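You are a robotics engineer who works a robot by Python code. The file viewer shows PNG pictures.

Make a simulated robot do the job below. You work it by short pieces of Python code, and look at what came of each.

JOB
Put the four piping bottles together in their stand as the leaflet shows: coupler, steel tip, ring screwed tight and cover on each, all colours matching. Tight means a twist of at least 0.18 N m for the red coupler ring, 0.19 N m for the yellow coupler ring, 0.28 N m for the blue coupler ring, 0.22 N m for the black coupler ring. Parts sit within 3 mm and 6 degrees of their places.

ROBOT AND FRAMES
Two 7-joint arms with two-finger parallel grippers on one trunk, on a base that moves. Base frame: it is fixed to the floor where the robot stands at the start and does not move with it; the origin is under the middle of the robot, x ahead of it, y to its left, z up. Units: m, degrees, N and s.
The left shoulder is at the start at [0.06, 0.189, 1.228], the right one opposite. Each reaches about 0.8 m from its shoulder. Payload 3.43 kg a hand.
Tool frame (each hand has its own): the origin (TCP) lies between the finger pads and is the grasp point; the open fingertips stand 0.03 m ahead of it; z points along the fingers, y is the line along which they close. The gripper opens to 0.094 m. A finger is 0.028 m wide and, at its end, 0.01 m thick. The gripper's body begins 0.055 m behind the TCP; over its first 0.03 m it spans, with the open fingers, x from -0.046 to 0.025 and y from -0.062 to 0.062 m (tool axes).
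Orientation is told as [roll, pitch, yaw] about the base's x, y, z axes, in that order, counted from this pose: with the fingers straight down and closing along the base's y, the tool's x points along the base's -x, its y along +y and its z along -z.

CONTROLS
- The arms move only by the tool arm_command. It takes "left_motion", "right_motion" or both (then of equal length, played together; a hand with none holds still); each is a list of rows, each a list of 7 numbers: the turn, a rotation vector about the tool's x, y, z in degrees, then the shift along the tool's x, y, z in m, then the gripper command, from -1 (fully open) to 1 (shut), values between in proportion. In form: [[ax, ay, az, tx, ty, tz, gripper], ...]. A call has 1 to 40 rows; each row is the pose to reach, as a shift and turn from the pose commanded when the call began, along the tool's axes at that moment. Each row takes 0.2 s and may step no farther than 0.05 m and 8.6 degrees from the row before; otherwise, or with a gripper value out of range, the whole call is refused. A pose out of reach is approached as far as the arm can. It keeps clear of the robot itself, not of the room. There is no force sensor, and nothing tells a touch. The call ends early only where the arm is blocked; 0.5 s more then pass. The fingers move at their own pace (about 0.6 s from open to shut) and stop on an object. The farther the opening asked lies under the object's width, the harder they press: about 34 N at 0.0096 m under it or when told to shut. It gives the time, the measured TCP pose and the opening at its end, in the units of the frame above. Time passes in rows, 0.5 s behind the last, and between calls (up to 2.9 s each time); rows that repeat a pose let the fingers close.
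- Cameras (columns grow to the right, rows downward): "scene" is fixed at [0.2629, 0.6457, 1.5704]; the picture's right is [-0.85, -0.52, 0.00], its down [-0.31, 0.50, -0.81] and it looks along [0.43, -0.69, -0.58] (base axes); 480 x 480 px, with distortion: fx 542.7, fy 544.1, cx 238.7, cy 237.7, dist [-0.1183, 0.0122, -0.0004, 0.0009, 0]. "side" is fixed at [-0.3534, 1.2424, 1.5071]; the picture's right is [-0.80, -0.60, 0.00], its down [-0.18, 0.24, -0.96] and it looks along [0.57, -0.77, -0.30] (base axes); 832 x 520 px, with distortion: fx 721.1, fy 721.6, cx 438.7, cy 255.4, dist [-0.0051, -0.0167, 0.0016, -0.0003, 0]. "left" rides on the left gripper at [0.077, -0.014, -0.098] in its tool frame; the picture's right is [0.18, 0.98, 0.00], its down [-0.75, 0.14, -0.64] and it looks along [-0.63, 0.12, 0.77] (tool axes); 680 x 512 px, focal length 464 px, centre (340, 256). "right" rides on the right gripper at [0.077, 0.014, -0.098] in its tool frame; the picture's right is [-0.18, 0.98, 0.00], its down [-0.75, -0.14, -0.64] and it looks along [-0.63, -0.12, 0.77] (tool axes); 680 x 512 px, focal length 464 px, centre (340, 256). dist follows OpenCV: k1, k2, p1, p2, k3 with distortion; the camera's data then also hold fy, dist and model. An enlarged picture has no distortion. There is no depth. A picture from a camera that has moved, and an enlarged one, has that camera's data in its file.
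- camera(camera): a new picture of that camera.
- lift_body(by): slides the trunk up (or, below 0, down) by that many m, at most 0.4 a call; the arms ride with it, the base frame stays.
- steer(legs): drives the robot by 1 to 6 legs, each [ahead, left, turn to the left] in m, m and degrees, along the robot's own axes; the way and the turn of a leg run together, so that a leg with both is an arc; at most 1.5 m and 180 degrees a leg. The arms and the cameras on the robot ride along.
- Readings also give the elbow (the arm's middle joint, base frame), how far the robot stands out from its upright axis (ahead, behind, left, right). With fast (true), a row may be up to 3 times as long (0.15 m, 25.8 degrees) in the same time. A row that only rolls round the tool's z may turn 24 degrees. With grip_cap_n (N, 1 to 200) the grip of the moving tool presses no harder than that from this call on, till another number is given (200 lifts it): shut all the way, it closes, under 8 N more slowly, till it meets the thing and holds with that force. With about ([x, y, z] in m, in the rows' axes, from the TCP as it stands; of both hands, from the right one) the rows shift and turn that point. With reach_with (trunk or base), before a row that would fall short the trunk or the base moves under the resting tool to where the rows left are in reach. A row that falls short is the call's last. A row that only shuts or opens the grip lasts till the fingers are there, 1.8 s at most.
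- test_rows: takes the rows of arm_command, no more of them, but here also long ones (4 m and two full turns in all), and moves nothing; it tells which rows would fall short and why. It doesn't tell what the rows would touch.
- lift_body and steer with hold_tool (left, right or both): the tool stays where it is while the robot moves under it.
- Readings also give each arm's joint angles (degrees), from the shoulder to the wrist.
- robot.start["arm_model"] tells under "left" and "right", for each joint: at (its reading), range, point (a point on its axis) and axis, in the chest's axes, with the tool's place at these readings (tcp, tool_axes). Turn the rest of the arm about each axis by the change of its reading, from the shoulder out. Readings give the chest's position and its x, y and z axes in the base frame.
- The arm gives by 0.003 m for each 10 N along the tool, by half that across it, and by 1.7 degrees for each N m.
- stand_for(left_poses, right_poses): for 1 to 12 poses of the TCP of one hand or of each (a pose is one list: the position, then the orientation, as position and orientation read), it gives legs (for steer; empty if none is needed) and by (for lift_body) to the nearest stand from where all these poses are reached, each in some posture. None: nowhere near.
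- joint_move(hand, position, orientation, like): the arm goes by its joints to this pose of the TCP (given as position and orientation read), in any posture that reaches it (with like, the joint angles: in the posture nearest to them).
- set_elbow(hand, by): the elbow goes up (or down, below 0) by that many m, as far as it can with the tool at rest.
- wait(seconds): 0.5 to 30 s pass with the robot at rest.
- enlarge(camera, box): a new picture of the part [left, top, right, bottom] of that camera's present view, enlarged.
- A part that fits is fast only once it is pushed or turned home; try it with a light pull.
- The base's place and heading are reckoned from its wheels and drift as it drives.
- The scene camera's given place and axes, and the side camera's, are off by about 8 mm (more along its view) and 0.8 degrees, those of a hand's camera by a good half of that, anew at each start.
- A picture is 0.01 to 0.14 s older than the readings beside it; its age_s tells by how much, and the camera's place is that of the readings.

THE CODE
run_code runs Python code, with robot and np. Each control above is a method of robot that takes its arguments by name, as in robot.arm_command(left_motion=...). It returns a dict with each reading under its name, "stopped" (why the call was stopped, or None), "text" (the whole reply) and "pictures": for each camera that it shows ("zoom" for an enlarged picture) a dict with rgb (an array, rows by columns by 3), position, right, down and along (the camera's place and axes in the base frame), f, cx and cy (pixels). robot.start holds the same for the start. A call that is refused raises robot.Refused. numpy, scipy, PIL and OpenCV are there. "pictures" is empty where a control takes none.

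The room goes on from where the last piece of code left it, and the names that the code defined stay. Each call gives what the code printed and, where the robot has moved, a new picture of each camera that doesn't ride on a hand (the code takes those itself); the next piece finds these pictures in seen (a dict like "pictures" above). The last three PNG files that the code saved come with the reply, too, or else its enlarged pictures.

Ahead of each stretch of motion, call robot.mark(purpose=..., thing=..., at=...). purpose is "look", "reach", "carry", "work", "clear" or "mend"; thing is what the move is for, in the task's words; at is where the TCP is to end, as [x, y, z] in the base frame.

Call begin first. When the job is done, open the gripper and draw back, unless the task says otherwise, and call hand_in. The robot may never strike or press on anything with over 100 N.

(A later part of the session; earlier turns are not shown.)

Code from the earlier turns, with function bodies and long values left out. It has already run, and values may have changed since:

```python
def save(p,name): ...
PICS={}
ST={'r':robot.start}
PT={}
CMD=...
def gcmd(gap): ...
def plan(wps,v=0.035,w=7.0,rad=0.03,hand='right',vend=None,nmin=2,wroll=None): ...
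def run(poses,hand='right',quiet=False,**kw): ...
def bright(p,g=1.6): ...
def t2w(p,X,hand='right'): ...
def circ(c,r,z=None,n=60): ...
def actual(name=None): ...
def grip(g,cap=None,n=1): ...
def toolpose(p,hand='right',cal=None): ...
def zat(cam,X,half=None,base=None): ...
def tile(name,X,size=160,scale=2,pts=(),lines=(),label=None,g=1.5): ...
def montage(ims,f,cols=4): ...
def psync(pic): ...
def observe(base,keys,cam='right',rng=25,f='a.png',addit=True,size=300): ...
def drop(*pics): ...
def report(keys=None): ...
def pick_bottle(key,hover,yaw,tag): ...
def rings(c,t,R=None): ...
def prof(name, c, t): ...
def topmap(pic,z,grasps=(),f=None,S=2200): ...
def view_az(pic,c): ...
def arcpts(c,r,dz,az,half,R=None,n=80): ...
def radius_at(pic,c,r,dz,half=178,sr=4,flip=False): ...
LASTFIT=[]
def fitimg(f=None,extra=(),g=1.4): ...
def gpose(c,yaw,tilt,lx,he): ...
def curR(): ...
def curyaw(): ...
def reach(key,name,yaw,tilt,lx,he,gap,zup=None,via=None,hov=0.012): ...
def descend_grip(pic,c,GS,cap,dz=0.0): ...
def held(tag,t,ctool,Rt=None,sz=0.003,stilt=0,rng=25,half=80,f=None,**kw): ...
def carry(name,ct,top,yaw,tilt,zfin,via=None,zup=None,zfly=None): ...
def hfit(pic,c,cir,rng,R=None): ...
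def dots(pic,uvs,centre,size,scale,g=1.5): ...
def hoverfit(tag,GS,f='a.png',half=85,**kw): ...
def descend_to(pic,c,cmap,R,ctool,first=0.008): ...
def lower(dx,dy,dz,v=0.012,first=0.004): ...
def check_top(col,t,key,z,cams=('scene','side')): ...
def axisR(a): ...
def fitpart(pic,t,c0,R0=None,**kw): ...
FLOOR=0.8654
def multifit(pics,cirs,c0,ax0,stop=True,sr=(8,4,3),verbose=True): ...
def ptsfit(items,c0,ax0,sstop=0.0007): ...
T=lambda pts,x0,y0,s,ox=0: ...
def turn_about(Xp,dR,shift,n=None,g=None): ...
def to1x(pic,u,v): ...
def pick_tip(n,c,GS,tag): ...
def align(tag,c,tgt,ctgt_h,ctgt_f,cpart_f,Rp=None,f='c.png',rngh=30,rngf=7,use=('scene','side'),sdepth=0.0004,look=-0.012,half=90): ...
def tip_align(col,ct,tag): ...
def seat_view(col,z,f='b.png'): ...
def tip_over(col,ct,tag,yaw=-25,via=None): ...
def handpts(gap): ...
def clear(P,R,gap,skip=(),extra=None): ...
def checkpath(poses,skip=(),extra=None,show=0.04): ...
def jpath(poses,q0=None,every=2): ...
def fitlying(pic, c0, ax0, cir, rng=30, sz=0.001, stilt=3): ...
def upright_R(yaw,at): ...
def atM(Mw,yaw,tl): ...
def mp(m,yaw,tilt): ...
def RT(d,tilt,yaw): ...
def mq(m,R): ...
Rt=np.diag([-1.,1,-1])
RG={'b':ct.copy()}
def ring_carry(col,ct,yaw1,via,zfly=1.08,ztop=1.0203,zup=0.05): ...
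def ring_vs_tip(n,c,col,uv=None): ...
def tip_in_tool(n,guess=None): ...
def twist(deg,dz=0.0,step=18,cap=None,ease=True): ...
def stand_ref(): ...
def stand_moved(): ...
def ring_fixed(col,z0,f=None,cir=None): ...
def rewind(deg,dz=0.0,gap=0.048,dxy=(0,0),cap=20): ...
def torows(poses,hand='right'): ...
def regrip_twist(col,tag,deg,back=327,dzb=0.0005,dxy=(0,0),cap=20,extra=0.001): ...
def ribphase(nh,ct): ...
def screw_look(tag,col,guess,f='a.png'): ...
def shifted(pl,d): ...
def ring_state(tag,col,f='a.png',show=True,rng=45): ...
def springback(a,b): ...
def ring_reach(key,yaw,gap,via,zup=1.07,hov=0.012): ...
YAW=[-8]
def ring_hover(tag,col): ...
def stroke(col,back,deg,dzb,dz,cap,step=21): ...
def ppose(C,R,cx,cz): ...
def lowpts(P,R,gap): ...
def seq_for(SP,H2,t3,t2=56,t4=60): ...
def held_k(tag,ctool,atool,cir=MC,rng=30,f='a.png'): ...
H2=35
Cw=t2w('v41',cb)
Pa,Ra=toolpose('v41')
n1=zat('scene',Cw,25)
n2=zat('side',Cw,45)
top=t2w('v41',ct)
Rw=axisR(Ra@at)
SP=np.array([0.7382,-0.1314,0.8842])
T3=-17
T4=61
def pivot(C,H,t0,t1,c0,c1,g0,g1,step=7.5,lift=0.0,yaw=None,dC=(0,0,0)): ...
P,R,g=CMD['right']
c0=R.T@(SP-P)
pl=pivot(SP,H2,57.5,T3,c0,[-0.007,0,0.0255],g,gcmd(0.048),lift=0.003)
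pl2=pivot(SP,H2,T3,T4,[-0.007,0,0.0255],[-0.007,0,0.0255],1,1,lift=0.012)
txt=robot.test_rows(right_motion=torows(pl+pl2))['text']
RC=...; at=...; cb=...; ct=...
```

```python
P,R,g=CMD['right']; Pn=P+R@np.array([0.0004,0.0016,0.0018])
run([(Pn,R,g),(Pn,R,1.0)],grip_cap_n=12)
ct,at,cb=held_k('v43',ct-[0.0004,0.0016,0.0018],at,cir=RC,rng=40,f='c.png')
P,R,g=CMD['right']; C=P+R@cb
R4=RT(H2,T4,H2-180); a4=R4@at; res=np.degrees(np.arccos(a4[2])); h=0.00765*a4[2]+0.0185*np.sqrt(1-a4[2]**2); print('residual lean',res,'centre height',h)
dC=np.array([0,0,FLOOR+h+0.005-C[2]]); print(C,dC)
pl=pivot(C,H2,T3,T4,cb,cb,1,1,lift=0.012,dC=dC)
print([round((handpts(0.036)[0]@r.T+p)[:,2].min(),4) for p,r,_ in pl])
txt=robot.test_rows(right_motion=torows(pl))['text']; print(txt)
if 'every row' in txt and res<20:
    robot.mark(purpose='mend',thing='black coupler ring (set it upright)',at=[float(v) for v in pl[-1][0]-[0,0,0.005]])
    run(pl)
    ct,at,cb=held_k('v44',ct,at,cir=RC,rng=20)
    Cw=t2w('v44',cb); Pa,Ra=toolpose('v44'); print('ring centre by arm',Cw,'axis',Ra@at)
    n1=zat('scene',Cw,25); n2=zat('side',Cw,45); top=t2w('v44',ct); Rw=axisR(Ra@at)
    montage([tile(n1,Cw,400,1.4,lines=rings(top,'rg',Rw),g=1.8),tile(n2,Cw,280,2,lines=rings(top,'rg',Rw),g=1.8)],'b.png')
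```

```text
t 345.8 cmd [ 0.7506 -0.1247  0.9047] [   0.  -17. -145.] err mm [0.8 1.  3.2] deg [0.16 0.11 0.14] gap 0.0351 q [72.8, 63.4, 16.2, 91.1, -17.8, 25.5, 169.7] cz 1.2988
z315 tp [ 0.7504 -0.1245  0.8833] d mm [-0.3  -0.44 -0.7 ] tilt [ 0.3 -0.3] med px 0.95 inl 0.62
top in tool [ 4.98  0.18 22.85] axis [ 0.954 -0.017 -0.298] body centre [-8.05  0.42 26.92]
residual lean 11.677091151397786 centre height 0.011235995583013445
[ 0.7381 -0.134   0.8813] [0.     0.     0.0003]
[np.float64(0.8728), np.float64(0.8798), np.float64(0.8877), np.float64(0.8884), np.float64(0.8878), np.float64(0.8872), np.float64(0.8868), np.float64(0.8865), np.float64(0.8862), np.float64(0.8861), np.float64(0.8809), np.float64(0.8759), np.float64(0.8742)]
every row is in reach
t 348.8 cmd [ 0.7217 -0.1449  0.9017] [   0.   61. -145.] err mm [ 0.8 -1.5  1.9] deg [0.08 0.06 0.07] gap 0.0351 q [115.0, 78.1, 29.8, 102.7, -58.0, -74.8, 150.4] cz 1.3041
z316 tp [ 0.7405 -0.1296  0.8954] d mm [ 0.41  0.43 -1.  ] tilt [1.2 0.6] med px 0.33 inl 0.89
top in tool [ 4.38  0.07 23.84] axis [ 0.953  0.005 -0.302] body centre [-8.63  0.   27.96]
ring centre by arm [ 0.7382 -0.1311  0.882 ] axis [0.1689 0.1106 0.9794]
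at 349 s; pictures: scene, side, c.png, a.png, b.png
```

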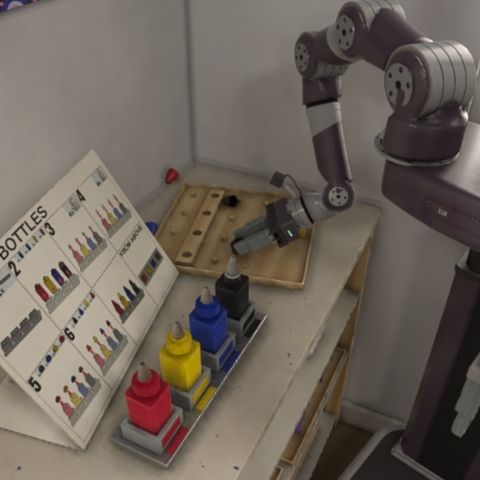

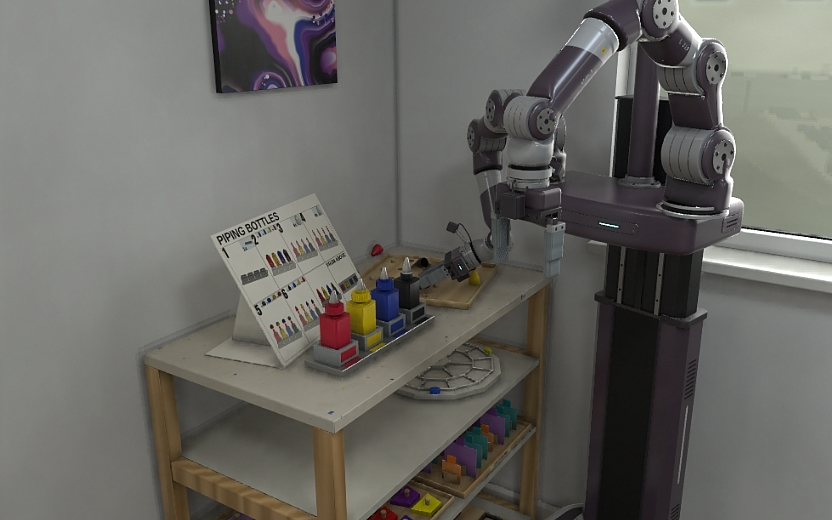

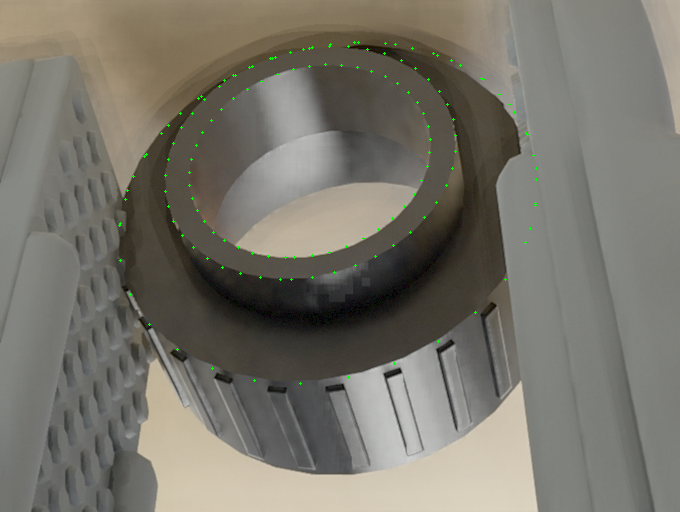

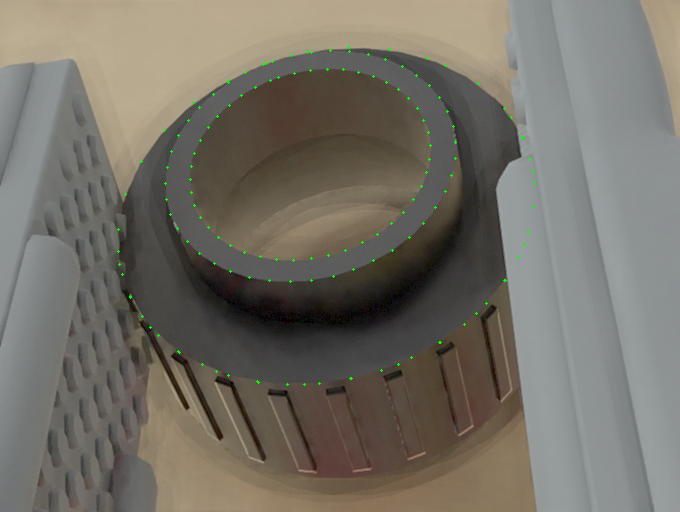

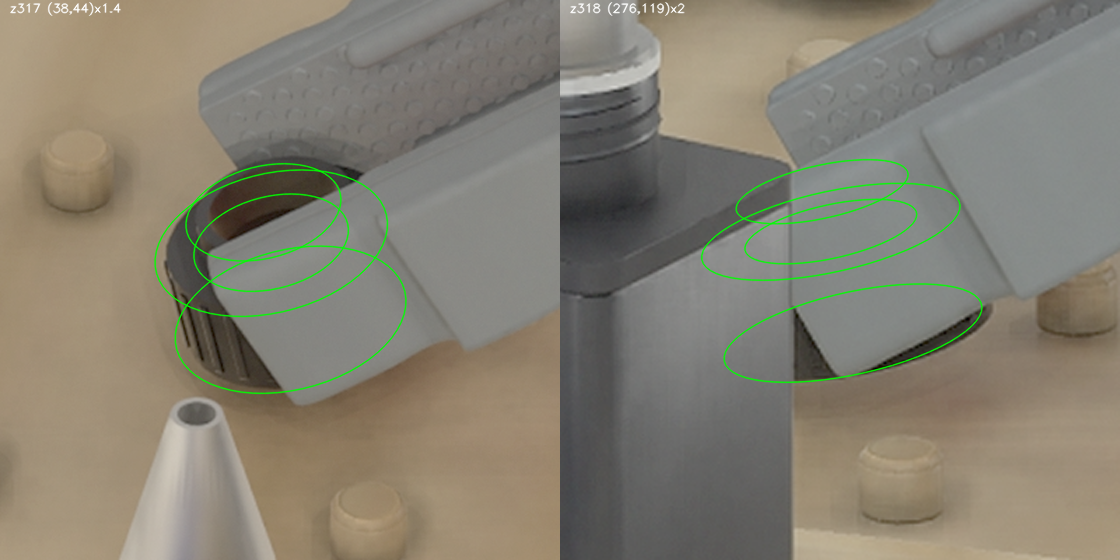

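```python
lower(0,0,0.0056,v=0.004,first=0.001)
grip(gcmd(0.047))
actual('v45'); c0=np.array([0.7365,-0.1325,0.8868]); n=zat('right',c0-[0,0,0.008],95,'v45')
c=fitpart(n,'rg',c0,rng=45,sz=0.002,stilt=3); fitimg('c.png',g=1.8); print(LASTFIT[3][:,2])
PT['rg_k']=np.r_[c[:2]-[0.001,0.0008],0.8868]
GS=dict(key='rg_k',yaw=-69.5,tilt=0,lx=0.0,he=FLOOR+0.0055)
Pg,Rg=gpose(PT['rg_k'],-69.5,0,0,GS['he']); Ph=Pg+[0,0,PT['rg_k'][2]+0.012-GS['he']]
P,R,g=CMD['right']; C=P+R@np.array([0,0,0.0315])
def tipat(X,R): return np.array(X)-R@np.array([0,0,0.0315]),R
E1=Ph-[0,0,0.0315]
wps=[(*tipat(C+[-0.002,-0.001,0.018],RT(H2,52,-145)),None),(*tipat(E1+[0,0,0.01],RT(H2,28,-115)),None),(Ph,Rg,None)]
pl=plan(wps,v=0.03,w=8.2,rad=0.02); checkpath(pl)
txt=robot.test_rows(right_motion=torows(pl))['text']; print(txt)
if 'every row' in txt and LASTFIT[3][2,2]>0.99:
    robot.mark(purpose='reach',thing='black coupler ring',at=[float(v) for v in Pg])
    run(pl); YAW[0]=-69.5
    n,c=hoverfit('v46',GS); save(bright(PICS['v46'],1.5),'b.png')
```

```text
t 349.9 cmd [ 0.7217 -0.1449  0.8961] [   0.   61. -145.] err mm [0.4 2.1 2.2] deg [-0.05  0.33  0.06] gap 0.0351 q [114.7, 79.0, 29.7, 101.9, -57.8, -74.8, 150.6] cz 1.3041
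t 350.8 cmd [ 0.7217 -0.1449  0.8961] [   0.   61. -145.] err mm [0.2 1.  2.7] deg [-0.05  0.33  0.06] gap 0.0467 q [114.9, 79.0, 29.7, 101.8, -57.9, -74.7, 150.5] cz 1.3041
z319 rg [ 0.7373 -0.1328  0.8889] d mm [ 0.78 -0.28  2.14] tilt [ 0.2 -0. ] med px 0.27 inl 0.84
[-0.0004 -0.0031  1.    ]
clear mm {'table': (13, 0), 'trayparts': (0, 0)} rows 15
every row is in reach
t 354.3 cmd [ 0.7363 -0.1336  0.9288] [ -0.    0.  -69.5] err mm [-0.1  1.5  2.2] deg [-0.13  0.06  0.2 ] gap 0.0467 q [78.9, 48.4, 29.8, 101.8, -29.6, 0.0, 100.5] cz 1.3032
z320 rg [ 0.7347 -0.1345  0.8862] d mm [-1.56 -0.9  -0.61] tilt [-0.  0.] med px 0.27 inl 0.86
at 354 s; pictures: scene, side, c.png, a.png, b.png
```

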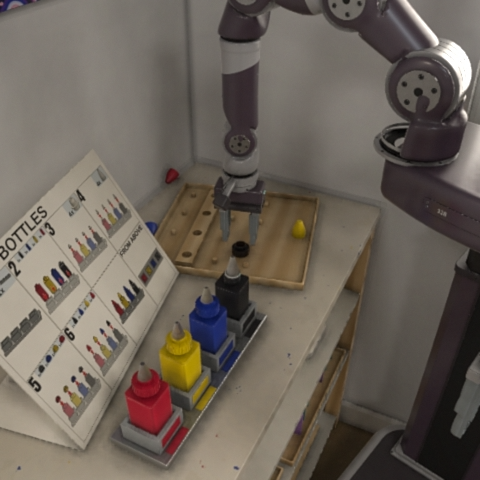

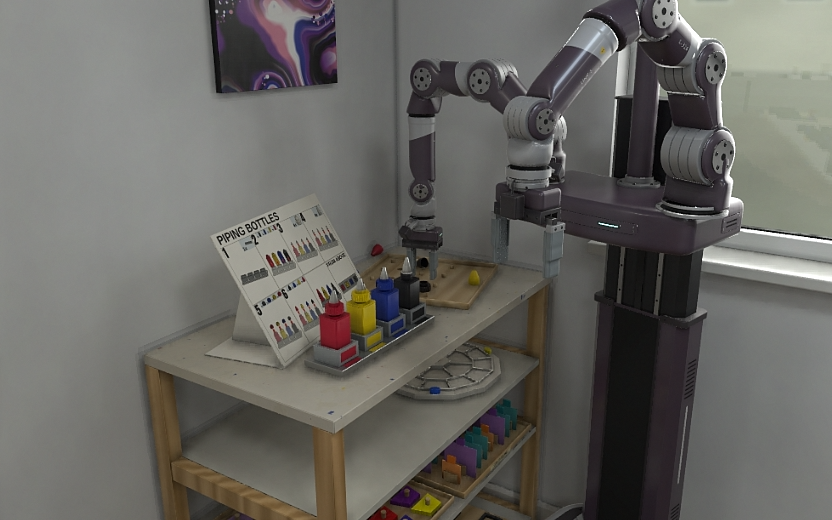

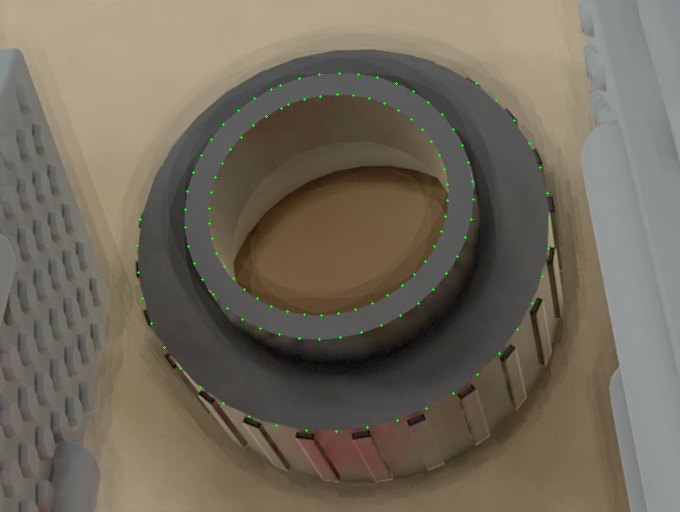

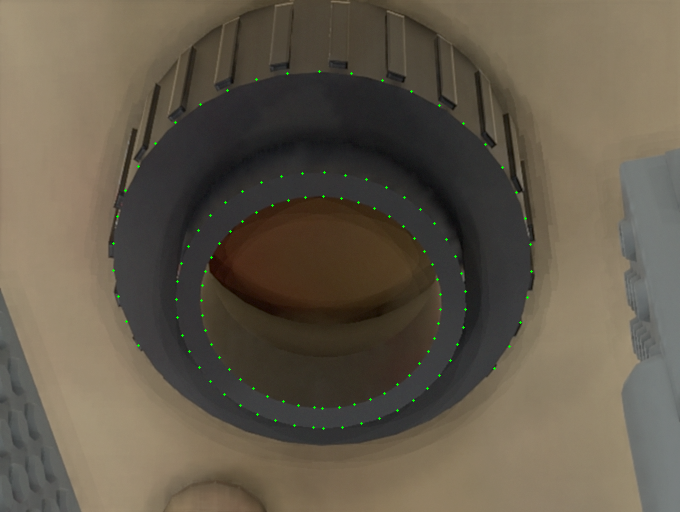

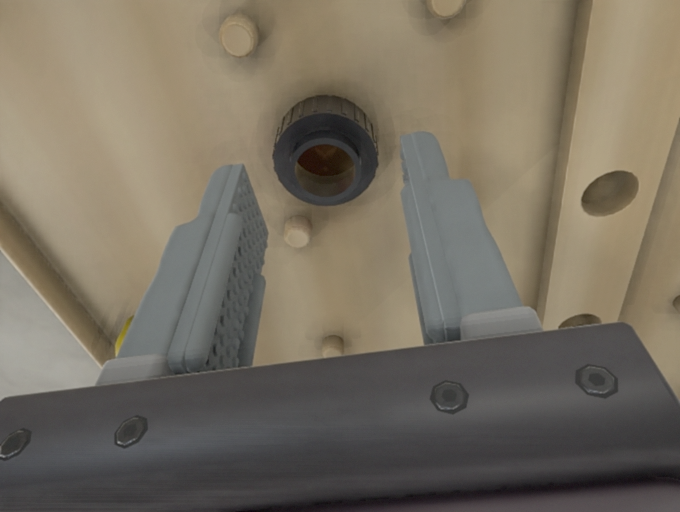

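```python
descend_grip(n,c,GS,16)
grip(1.0,16)
n,c,ct=held('v47','rg',[0,0,0.014],Rt,stilt=2,f='c.png'); RG['k']=ct.copy()
pl,Pt=ring_carry('k',ct,80,[(0.69,-0.045,1.07)],zfly=1.082,zup=0.06)
checkpath(pl,extra=[[0,0,0.035]],skip='k'); txt=robot.test_rows(right_motion=torows(pl))['text']; print(txt); jpath(pl,every=4)
if 'every row' in txt and abs(ct[0])<0.003 and 0.012<ct[2]<0.017:
    robot.mark(purpose='carry',thing='black coupler ring',at=[float(Pt[0]),float(Pt[1]),float(Pt[2]-0.016)])
    run(pl); YAW[0]=80
    d=ring_hover('v48','k')
```

```text
move mm [ -1.38  -2.01 -30.49]
t 355.6 cmd [ 0.7363 -0.1336  0.9009] [ -0.    0.  -69.5] err mm [-1.5 -0.5 -0.6] deg [0.06 0.13 0.1 ] gap 0.0467 q [79.3, 49.7, 38.4, 92.0, -29.1, 0.0, 99.8] cz 1.3032
t 356.9 cmd [ 0.7363 -0.1336  0.9009] [ -0.    0.  -69.5] err mm [-1.4 -1.  -0.5] deg [0.15 0.16 0.1 ] gap 0.0362 q [79.4, 49.8, 38.2, 92.1, -29.1, 0.0, 99.7] cz 1.3032
z321 rg [ 0.7362 -0.1329  0.887 ] d mm [-0.06  0.04 -0.01] tilt [-0.1 -0. ] med px 0.47 inl 0.89
in tool mm [ 0.06 -0.04 14.01]
clear mm {'table': (14, 0), 'trayparts': (0, 0)} rows 26
every row is in reach
0 [ 79.  49.  37.  94. -30.   0.  99.] step 2 
4 [ 75.  48.  12. 120. -42.   0.  86.] step 4 
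7 [ 70.  52. -10. 136.  -5.   1.  30.] step 49 
8 [ 68.  50. -10. 138.  -2.   2.  21.] step 9 
12 [ 59.  43. -12. 142.  -0.   7.  -3.] step 5 
16 [ 47.  41. -12. 143.  -0.   8. -22.] step 5 
20 [ 38.  42. -13. 142.  -0.   9. -37.] step 1 
24 [ 38.  49. -10. 139.  -1.   2. -36.] step 1 
25 [ 38.  49. -10. 139.  -1.   2. -36.] step 0 
t 362.6 cmd [0.6331 0.0549 1.0343] [ 0.  0. 80.] err mm [ 0.1 -1.1 -0.2] deg [-0.18  0.13  0.1 ] gap 0.0362 q [38.0, 47.4, -8.3, 139.0, 0.5, 2.0, -38.2] cz 1.3004
z322 rg [0.6322 0.0542 1.02  ] d mm [-0.05 -0.08  0.1 ] tilt [ 0. -0.] med px 0.28 inl 0.89
in tool mm [ 0.15 -0.01 13.91]
z322 tp [0.6319 0.0549 1.0213] d mm [-0.29  0.69  0.02] tilt [ 0. -0.] med px 1.07 inl 0.5
ring-tip mm [ 0.29 -0.69 -1.29] in tool [ 0.62 -0.4   1.29]
at 363 s; pictures: scene, side, c.png, a.png, b.png
```

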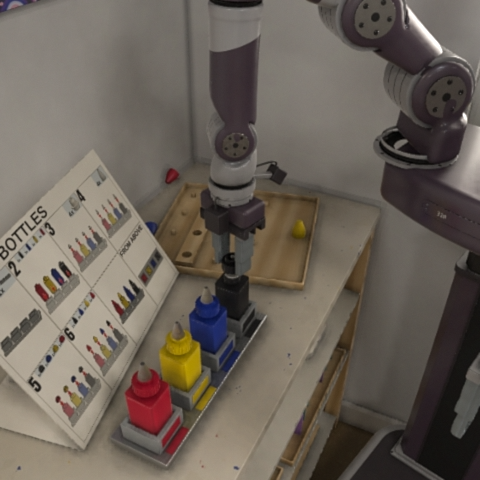

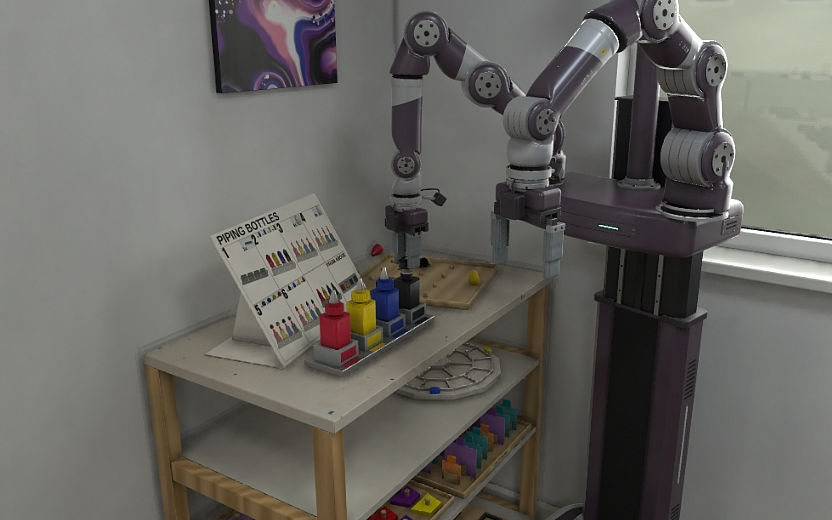

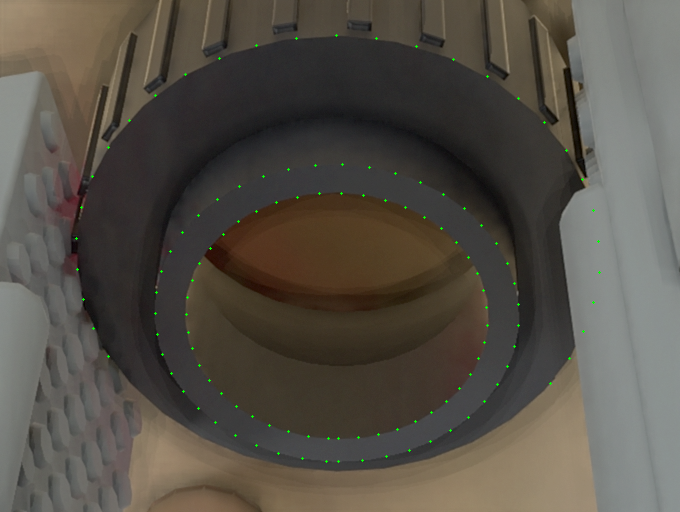

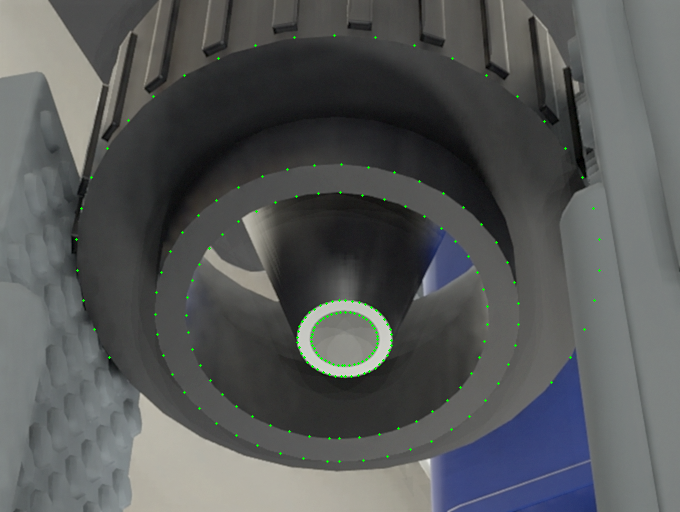

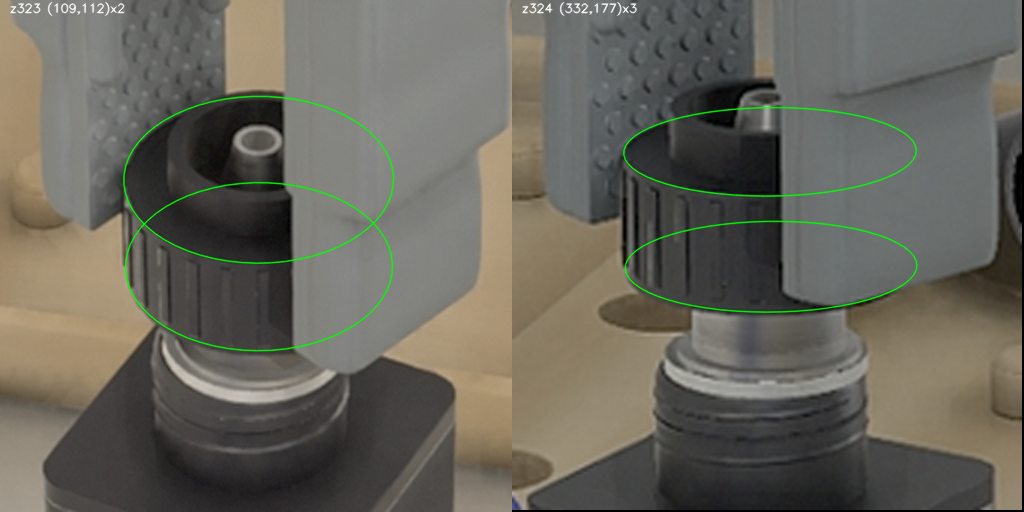

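```python
r=lower(0.0002,0.0019,0.0172,v=0.007,first=0.003); print(r["right joints allow a turn about the tool's z of"])
n,c,ct,cur=ring_state('v49','k'); X=tip_in_tool(n,ct[2]-0.016); over=(ct[2]-X[2])*1000; print('tip over ring',over.round(2),'tip in tool',(X*1000).round(2))
fitimg('c.png',extra=cur); nh=zat('right',t2w('v49',ct+[0.012,0,0.012]),80,'v49'); print(ribphase(nh,ct))
deg=min(203,166-r['right_joint angles'][6]); RG['cur']=ct.copy(); RG['k']=ct.copy(); pl=twist(deg,dz=0.0016,step=21); txt=robot.test_rows(right_motion=torows(pl))['text']; print(deg,txt)
if 13.8<over<18 and abs(X[1])<0.0013 and 'every row' in txt:
    P=CMD['right'][0]
    robot.mark(purpose='work',thing='black coupler ring',at=[float(P[0]),float(P[1]),float(P[2]-0.009)])
    run(pl)
    X=screw_look('v50','k',ct[2]-0.017)
```

```text
t 364.1 cmd [0.6333 0.0568 1.0171] [ 0.  0. 80.] err mm [-1.3 -1.   2. ] deg [-0.28  0.15  0.1 ] gap 0.0362 q [37.8, 50.0, -7.3, 137.2, 0.4, 0.2, -37.8] cz 1.2995
[360.0, -290.0]
z325 rg [0.6319 0.0565 1.0059] d mm [-0.07 -0.08 -0.  ] tilt [ 0.1 -0.2] med px 0.26 inl 0.9
ring in tool [ 0.24  0.05 13.91] axis [ 0.003  0.002 -1.   ]
tip over ring 16.35 tip in tool [ 0.15  0.31 -2.44]
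(0.7, 0.42)
203 every row is in reach
t 366.9 cmd [0.633  0.0564 1.0155] [   0.    0. -123.] err mm [-0.9 -1.2  1.4] deg [ 0.06 -0.28  0.6 ] gap 0.0362 q [37.6, 44.2, 4.1, 131.4, 97.9, -0.1, 67.5] cz 1.2994
z327 rg [0.6325 0.0569 1.0038] d mm [-0.1  -0.12 -0.07] tilt [-0.1  0. ] med px 0.35 inl 0.93
ring in tool [ 0.09  0.03 13.99] axis [ 0.002 -0.    -1.   ]
tip in tool [ 0.09 -0.32 -2.86] tip over ring 16.85
stand corner shift px (about 4 px a mm): [('scene', 0, 0, 1.0), ('side', 0, 0, 1.0)]
rib phase (0.5, 0.38)
at 367 s; pictures: scene, side, c.png, a.png, b.png
```

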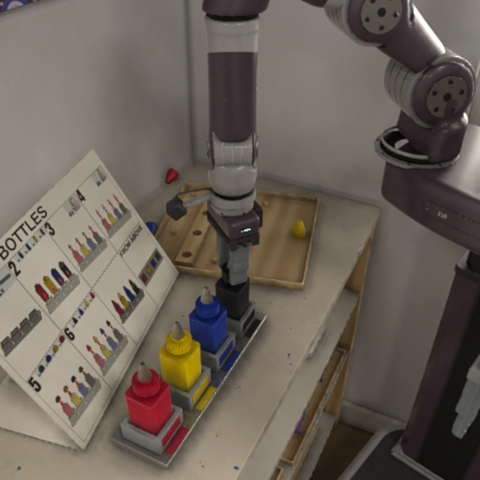

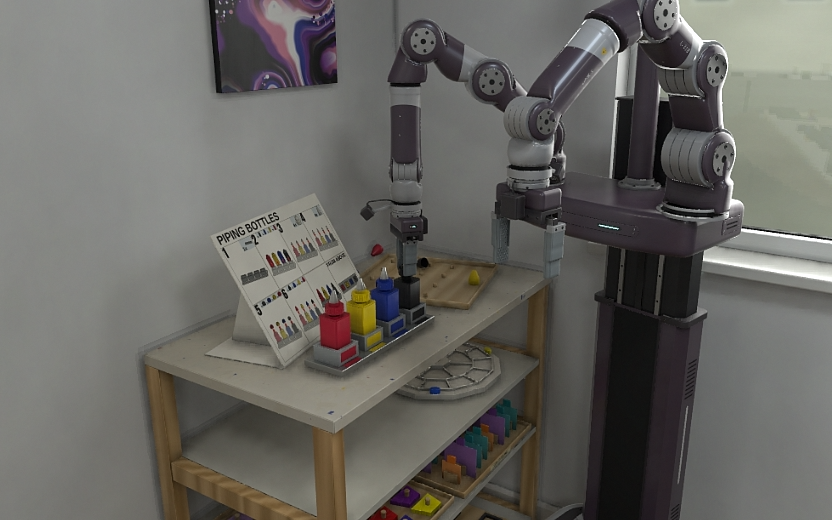

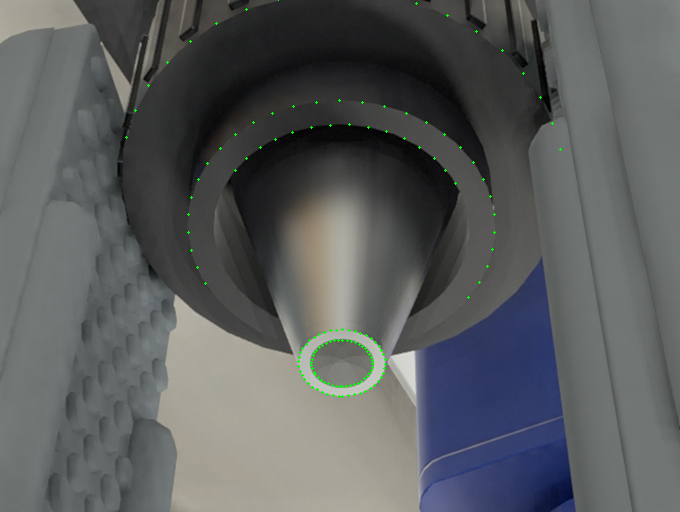

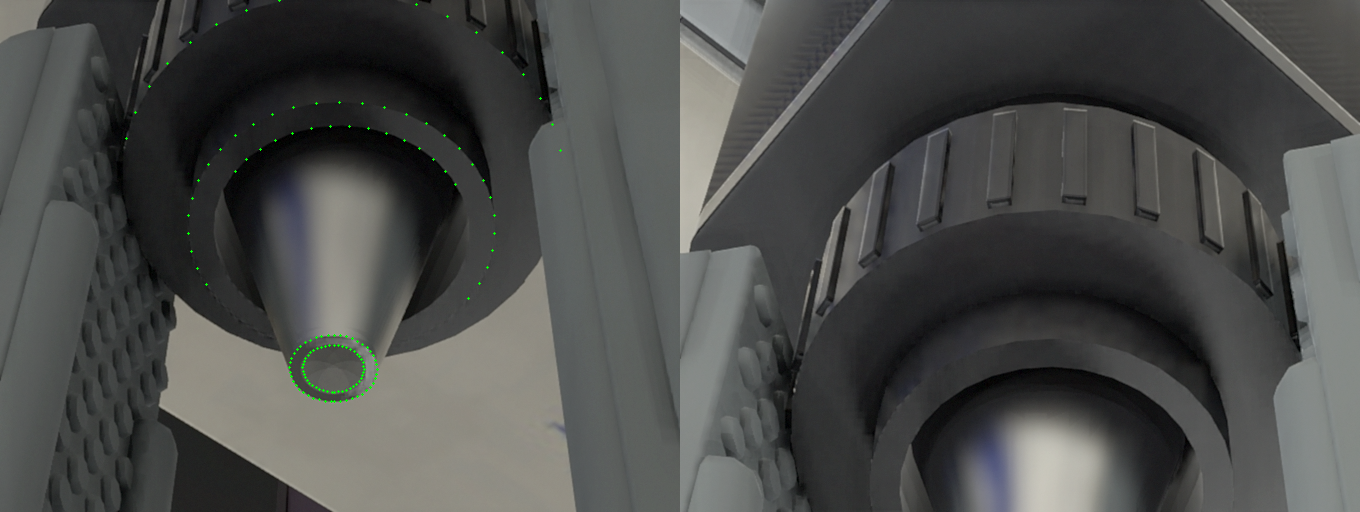

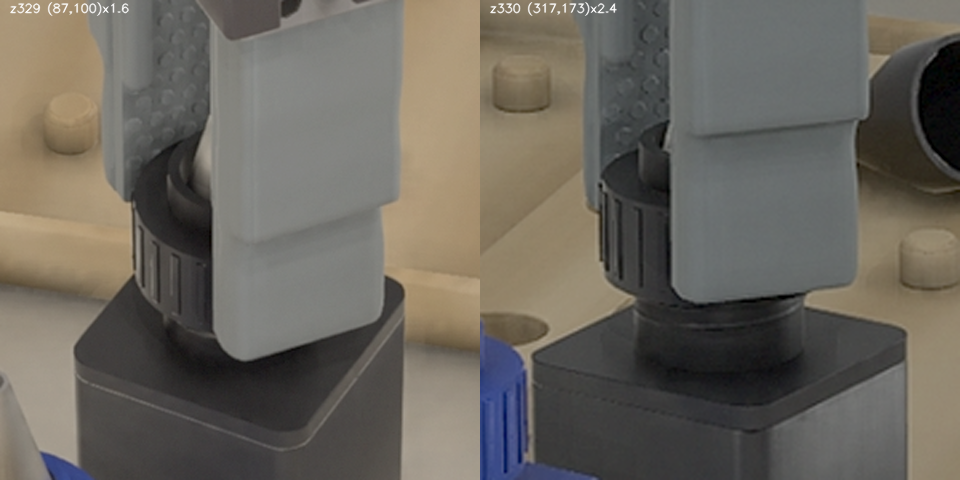

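```python
c0=np.array([0.6332,0.0562,1.0037])
ims=[]
for nn,sz,s in (('z329',200,3),('z330',120,5)):
    cc=fitpart(nn,'rg',c0,rng=10,sz=0.0001,sr0=3,cir=[(18.48,-6,120),(18.48,-21.3,85),(12.45,0,178)],mask=lambda u,v:u<(87+210/1.6 if nn=='z329' else 317+190/2.4))
    ims.append(tile(nn,cc-[0,0,.015],sz,s,lines=rings(c0,'rg')[2:]+[circ(np.r_[c0[:2],0.970],0.01295,0)],g=2.0))
montage(ims,'a.png'); print(ST['r']["right joints allow a turn about the tool's z of"])
```

```text
z329 rg [0.6321 0.0576 1.0037] d mm [-1.08  1.44  0.  ] tilt [-0. -0.] med px 1.4 inl 0.49
z330 rg [0.6331 0.0557 1.0037] d mm [-0.12 -0.53  0.  ] tilt [ 0. -0.] med px 0.47 inl 0.84
[170.0, -360.0]
at 367 s; pictures: a.png
```

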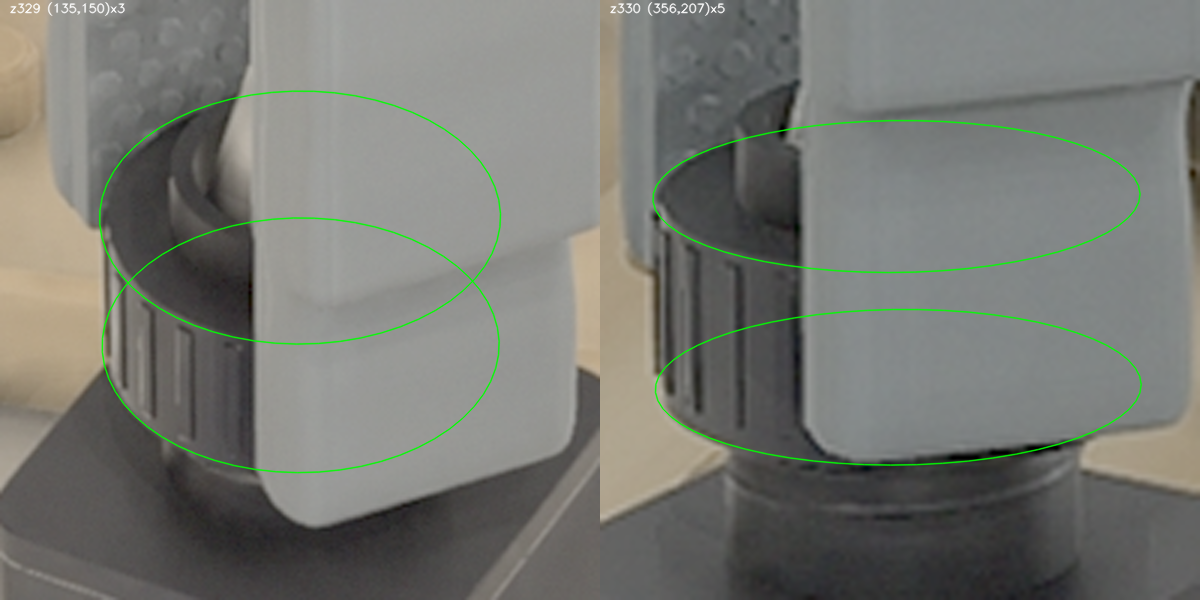

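```python
def stroke(col,back,deg,dzb,dz,cap,step=21):
    C0=[x if np.isscalar(x) else x.copy() for x in CMD['right']]
    P,R,g=C0; off=(R@np.r_[RG['cur'][:2],0])[:2]; RG['cur']=np.zeros(3)
    pl=rewind(back,dz=dzb,dxy=off); pl.append((pl[-1][0],pl[-1][1],1.0))
    CMD['right']=list(pl[-1]); pl+=twist(deg,dz=dz,step=step); CMD['right']=C0
    txt=robot.test_rows(right_motion=torows(pl))['text']
    if 'every row' not in txt: print(txt); raise RuntimeError('not in reach')
    RG[col][:2]=0; return run(pl,grip_cap_n=cap)
stroke('k',332,332,0.001,0.0035,16)
RG['k'][2]=0.013
X=screw_look('v51','k',-0.007)
```

```text
t 376.4 cmd [0.6332 0.0566 1.013 ] [   0.    0. -123.] err mm [-1.2  0.   0.8] deg [-0.05 -0.08  0.3 ] gap 0.0367 q [37.6, 44.5, 3.3, 132.1, 120.1, -0.1, 45.5] cz 1.2949
z331 rg [0.6322 0.058  1.001 ] d mm [0.03 0.2  1.02] tilt [0.1 0.1] med px 0.49 inl 0.87
ring in tool [ 0.18 -0.08 11.98] axis [-0.001  0.003 -1.   ]
tip in tool [ 0.18 -0.08 -8.29] tip over ring 20.27
stand corner shift px (about 4 px a mm): [('scene', 0, 0, 1.0), ('side', 0, 0, 1.0)]
rib phase (2.3, 0.36)
at 376 s; pictures: scene, side, a.png, b.png
```

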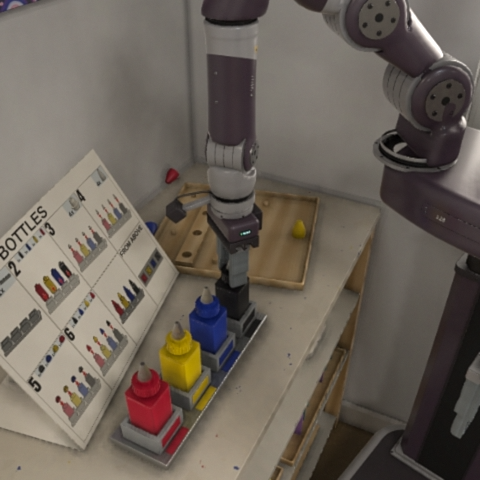

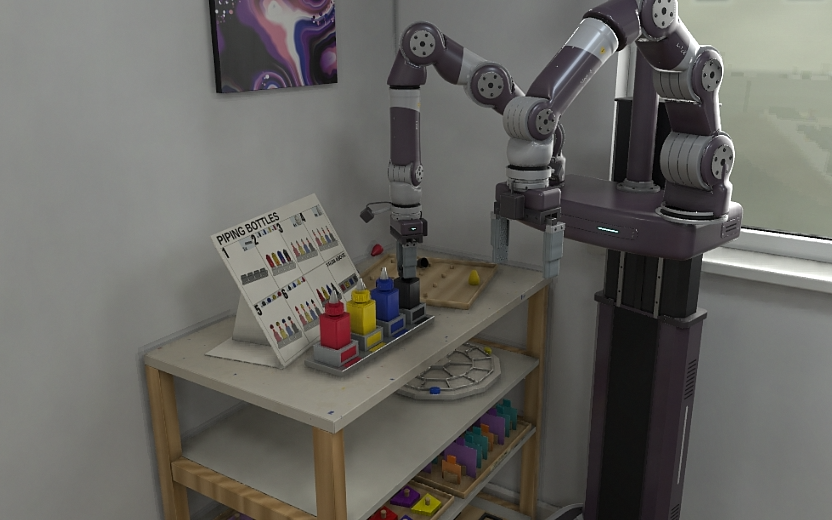

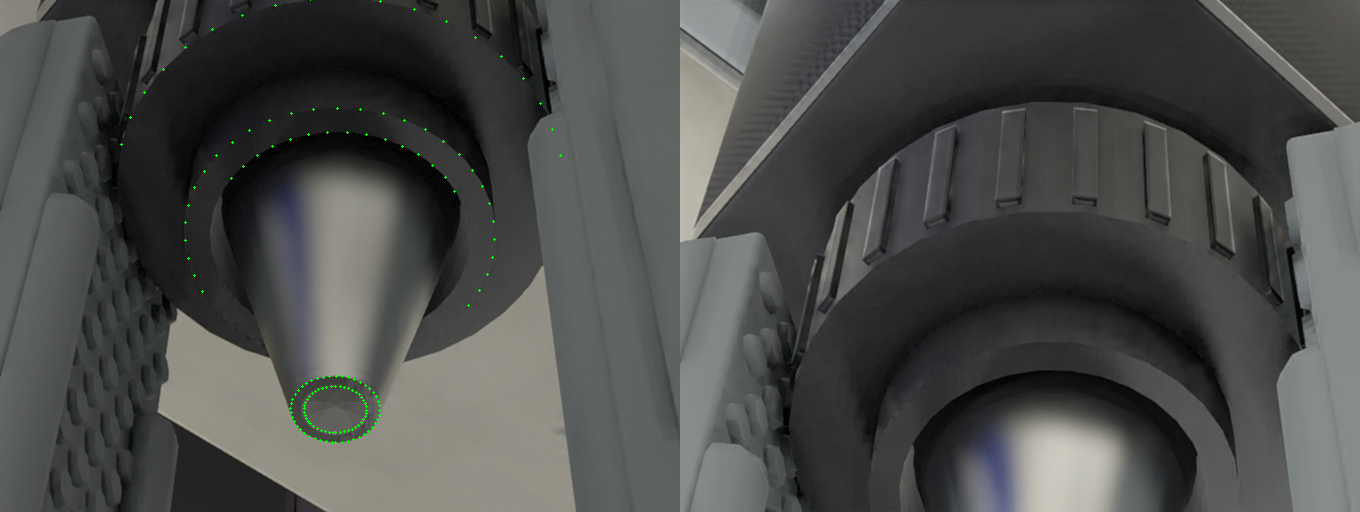

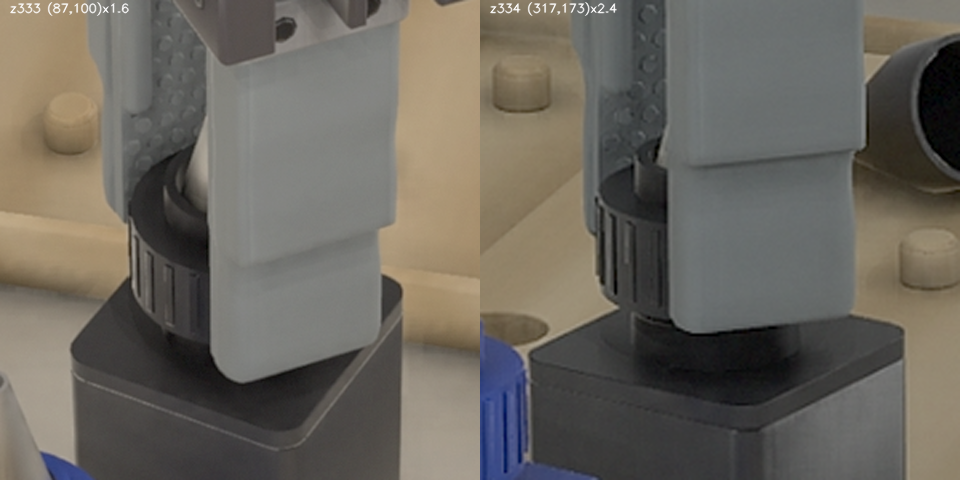

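```python
RG['k']=np.array([0,0,0.012]); RG['cur']=np.zeros(3)
stroke('k',350,350,0.0013,0.0034,16,step=22)
X=screw_look('v52','k',-0.0105)
n,c,ct,cur=ring_state('v52b','k'); RG['k']=ct.copy(); RG['cur']=ct*[0.5,0.5,1]
if 21.8<(ct[2]-X[2])*1000<24 and abs(ct[0])<0.002 and ct[2]>0.0110:
    stroke('k',375,277,0.0008,0.0027,16,step=19)
    X=screw_look('v53','k',ct[2]-0.0245)
```

```text
t 386.2 cmd [0.6332 0.0566 1.0109] [   0.    0. -123.] err mm [-1.9 -1.3  0.3] deg [0.  0.  0.4] gap 0.0359 q [37.9, 45.7, 0.6, 133.6, 133.7, 0.1, 31.6] cz 1.2914
z335 rg [0.6333 0.0574 0.9991] d mm [0.83 1.25 0.08] tilt [-0.1  0.1] med px 0.28 inl 0.79
ring in tool [ 1.5   0.03 11.92] axis [ 0.003  0.001 -1.   ]
tip in tool [  1.5   -0.04 -10.33] tip over ring 22.24
stand corner shift px (about 4 px a mm): [('scene', 0, 0, 1.0), ('side', 0, 0, 1.0)]
rib phase (6.7, 0.34)
z339 rg [0.6332 0.0573 0.9991] d mm [0.82 1.24 0.07] tilt [-0.1  0.2] med px 0.29 inl 0.8
ring in tool [ 1.48  0.02 11.93] axis [ 0.003  0.002 -1.   ]
t 395.6 cmd [0.6336 0.0572 1.009 ] [  0.   0. -25.] err mm [-4.2 -0.5 -1.8] deg [-0.06  0.36  0.3 ] gap 0.0359 q [37.6, 42.9, 8.3, 128.8, 71.1, 0.2, -3.5] cz 1.2954
z340 rg [0.6321 0.055  0.9973] d mm [ 2.6  -1.17  0.67] tilt [-0.1 -0.3] med px 0.48 inl 0.84
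ring in tool [-2.84  0.03 11.25] axis [ 0.006 -0.001 -1.   ]
tip in tool [ -2.84  -0.11 -12.58] tip over ring 23.83
stand corner shift px (about 4 px a mm): [('scene', 0, 0, 1.0), ('side', 0, 0, 1.0)]
rib phase (3.9, 0.33)
at 396 s; pictures: scene, side, a.png, b.png
```

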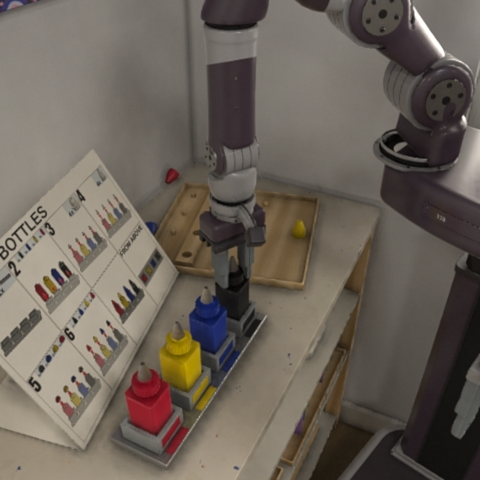

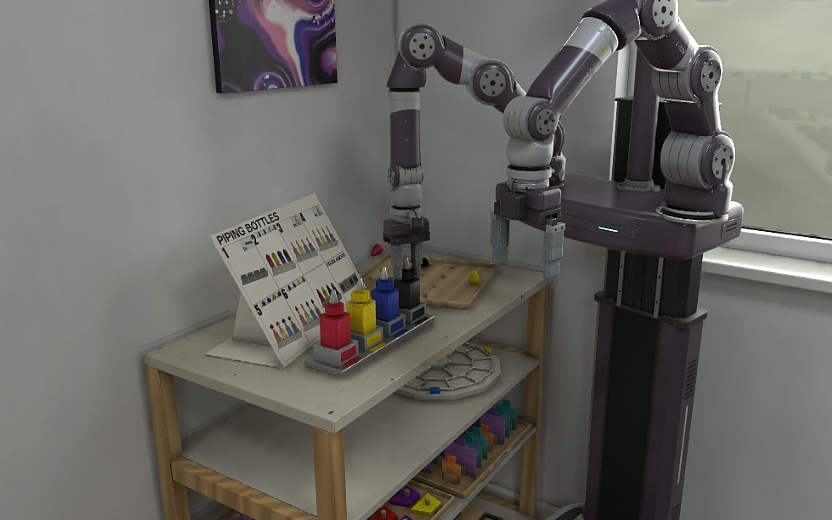

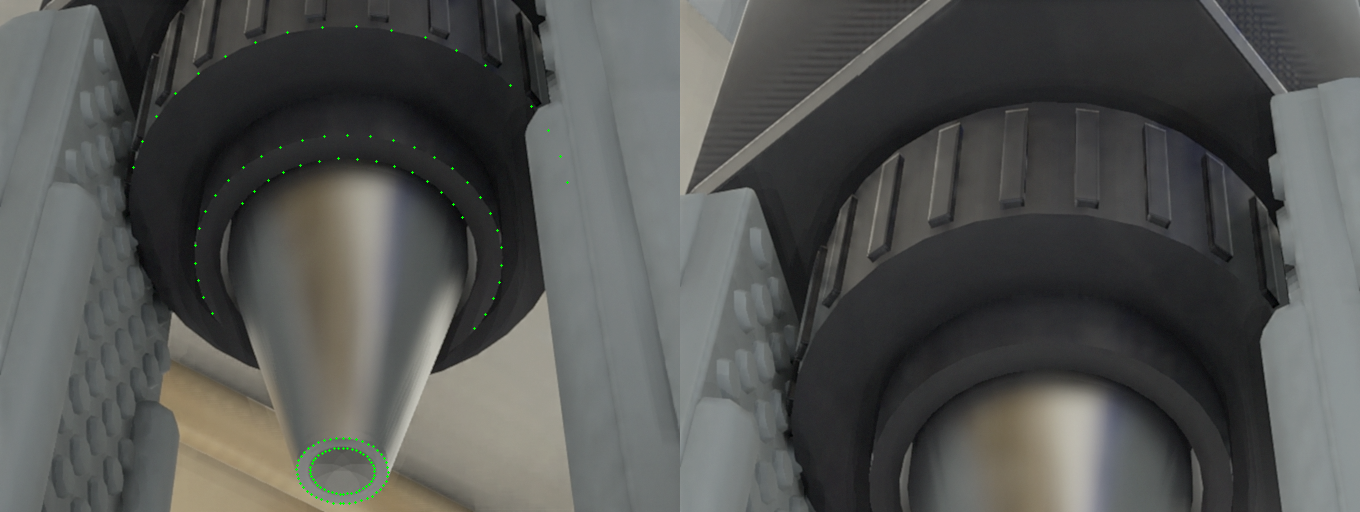

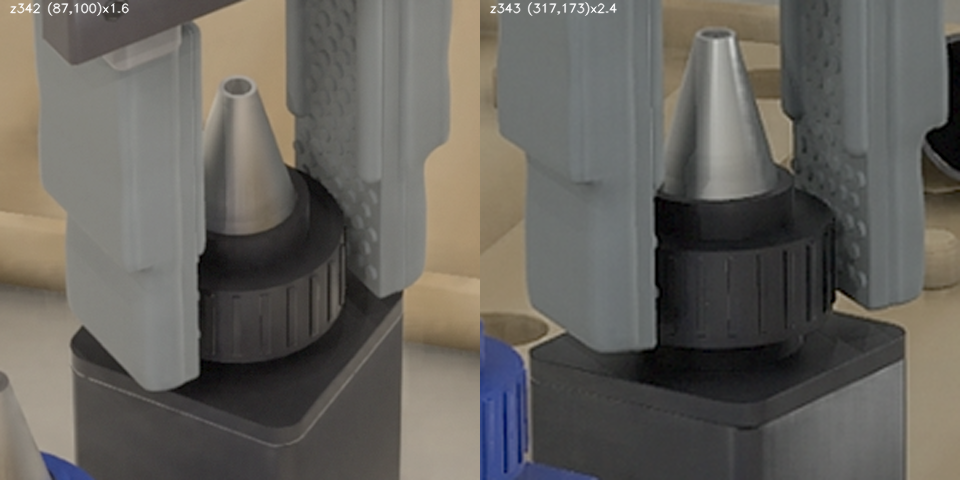

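```python
RG['k']=np.array([-0.00284,0,0.01125]); RG['cur']=RG['k'].copy()
run(twist(22,dz=0.0,step=11))
X=screw_look('v54','k',-0.0125)
```

```text
t 397.3 cmd [0.6342 0.0581 1.009 ] [  0.   0. -47.] err mm [-2.4 -2.1 -0.8] deg [0.02 0.57 0.8 ] gap 0.0364 q [37.8, 46.0, 2.6, 131.6, 81.1, 0.4, 7.8] cz 1.2954
z344 rg [0.6327 0.0568 0.9972] d mm [-0.54  0.53  0.09] tilt [-0.2 -0.2] med px 0.46 inl 0.86
ring in tool [-2.08 -0.03 11.17] axis [ 0.005 -0.001 -1.   ]
tip in tool [ -2.08  -0.36 -12.68] tip over ring 23.84
stand corner shift px (about 4 px a mm): [('scene', 0, 0, 1.0), ('side', 0, 0, 1.0)]
rib phase (-2.3, 0.38)
at 397 s; pictures: scene, side, a.png, b.png
```

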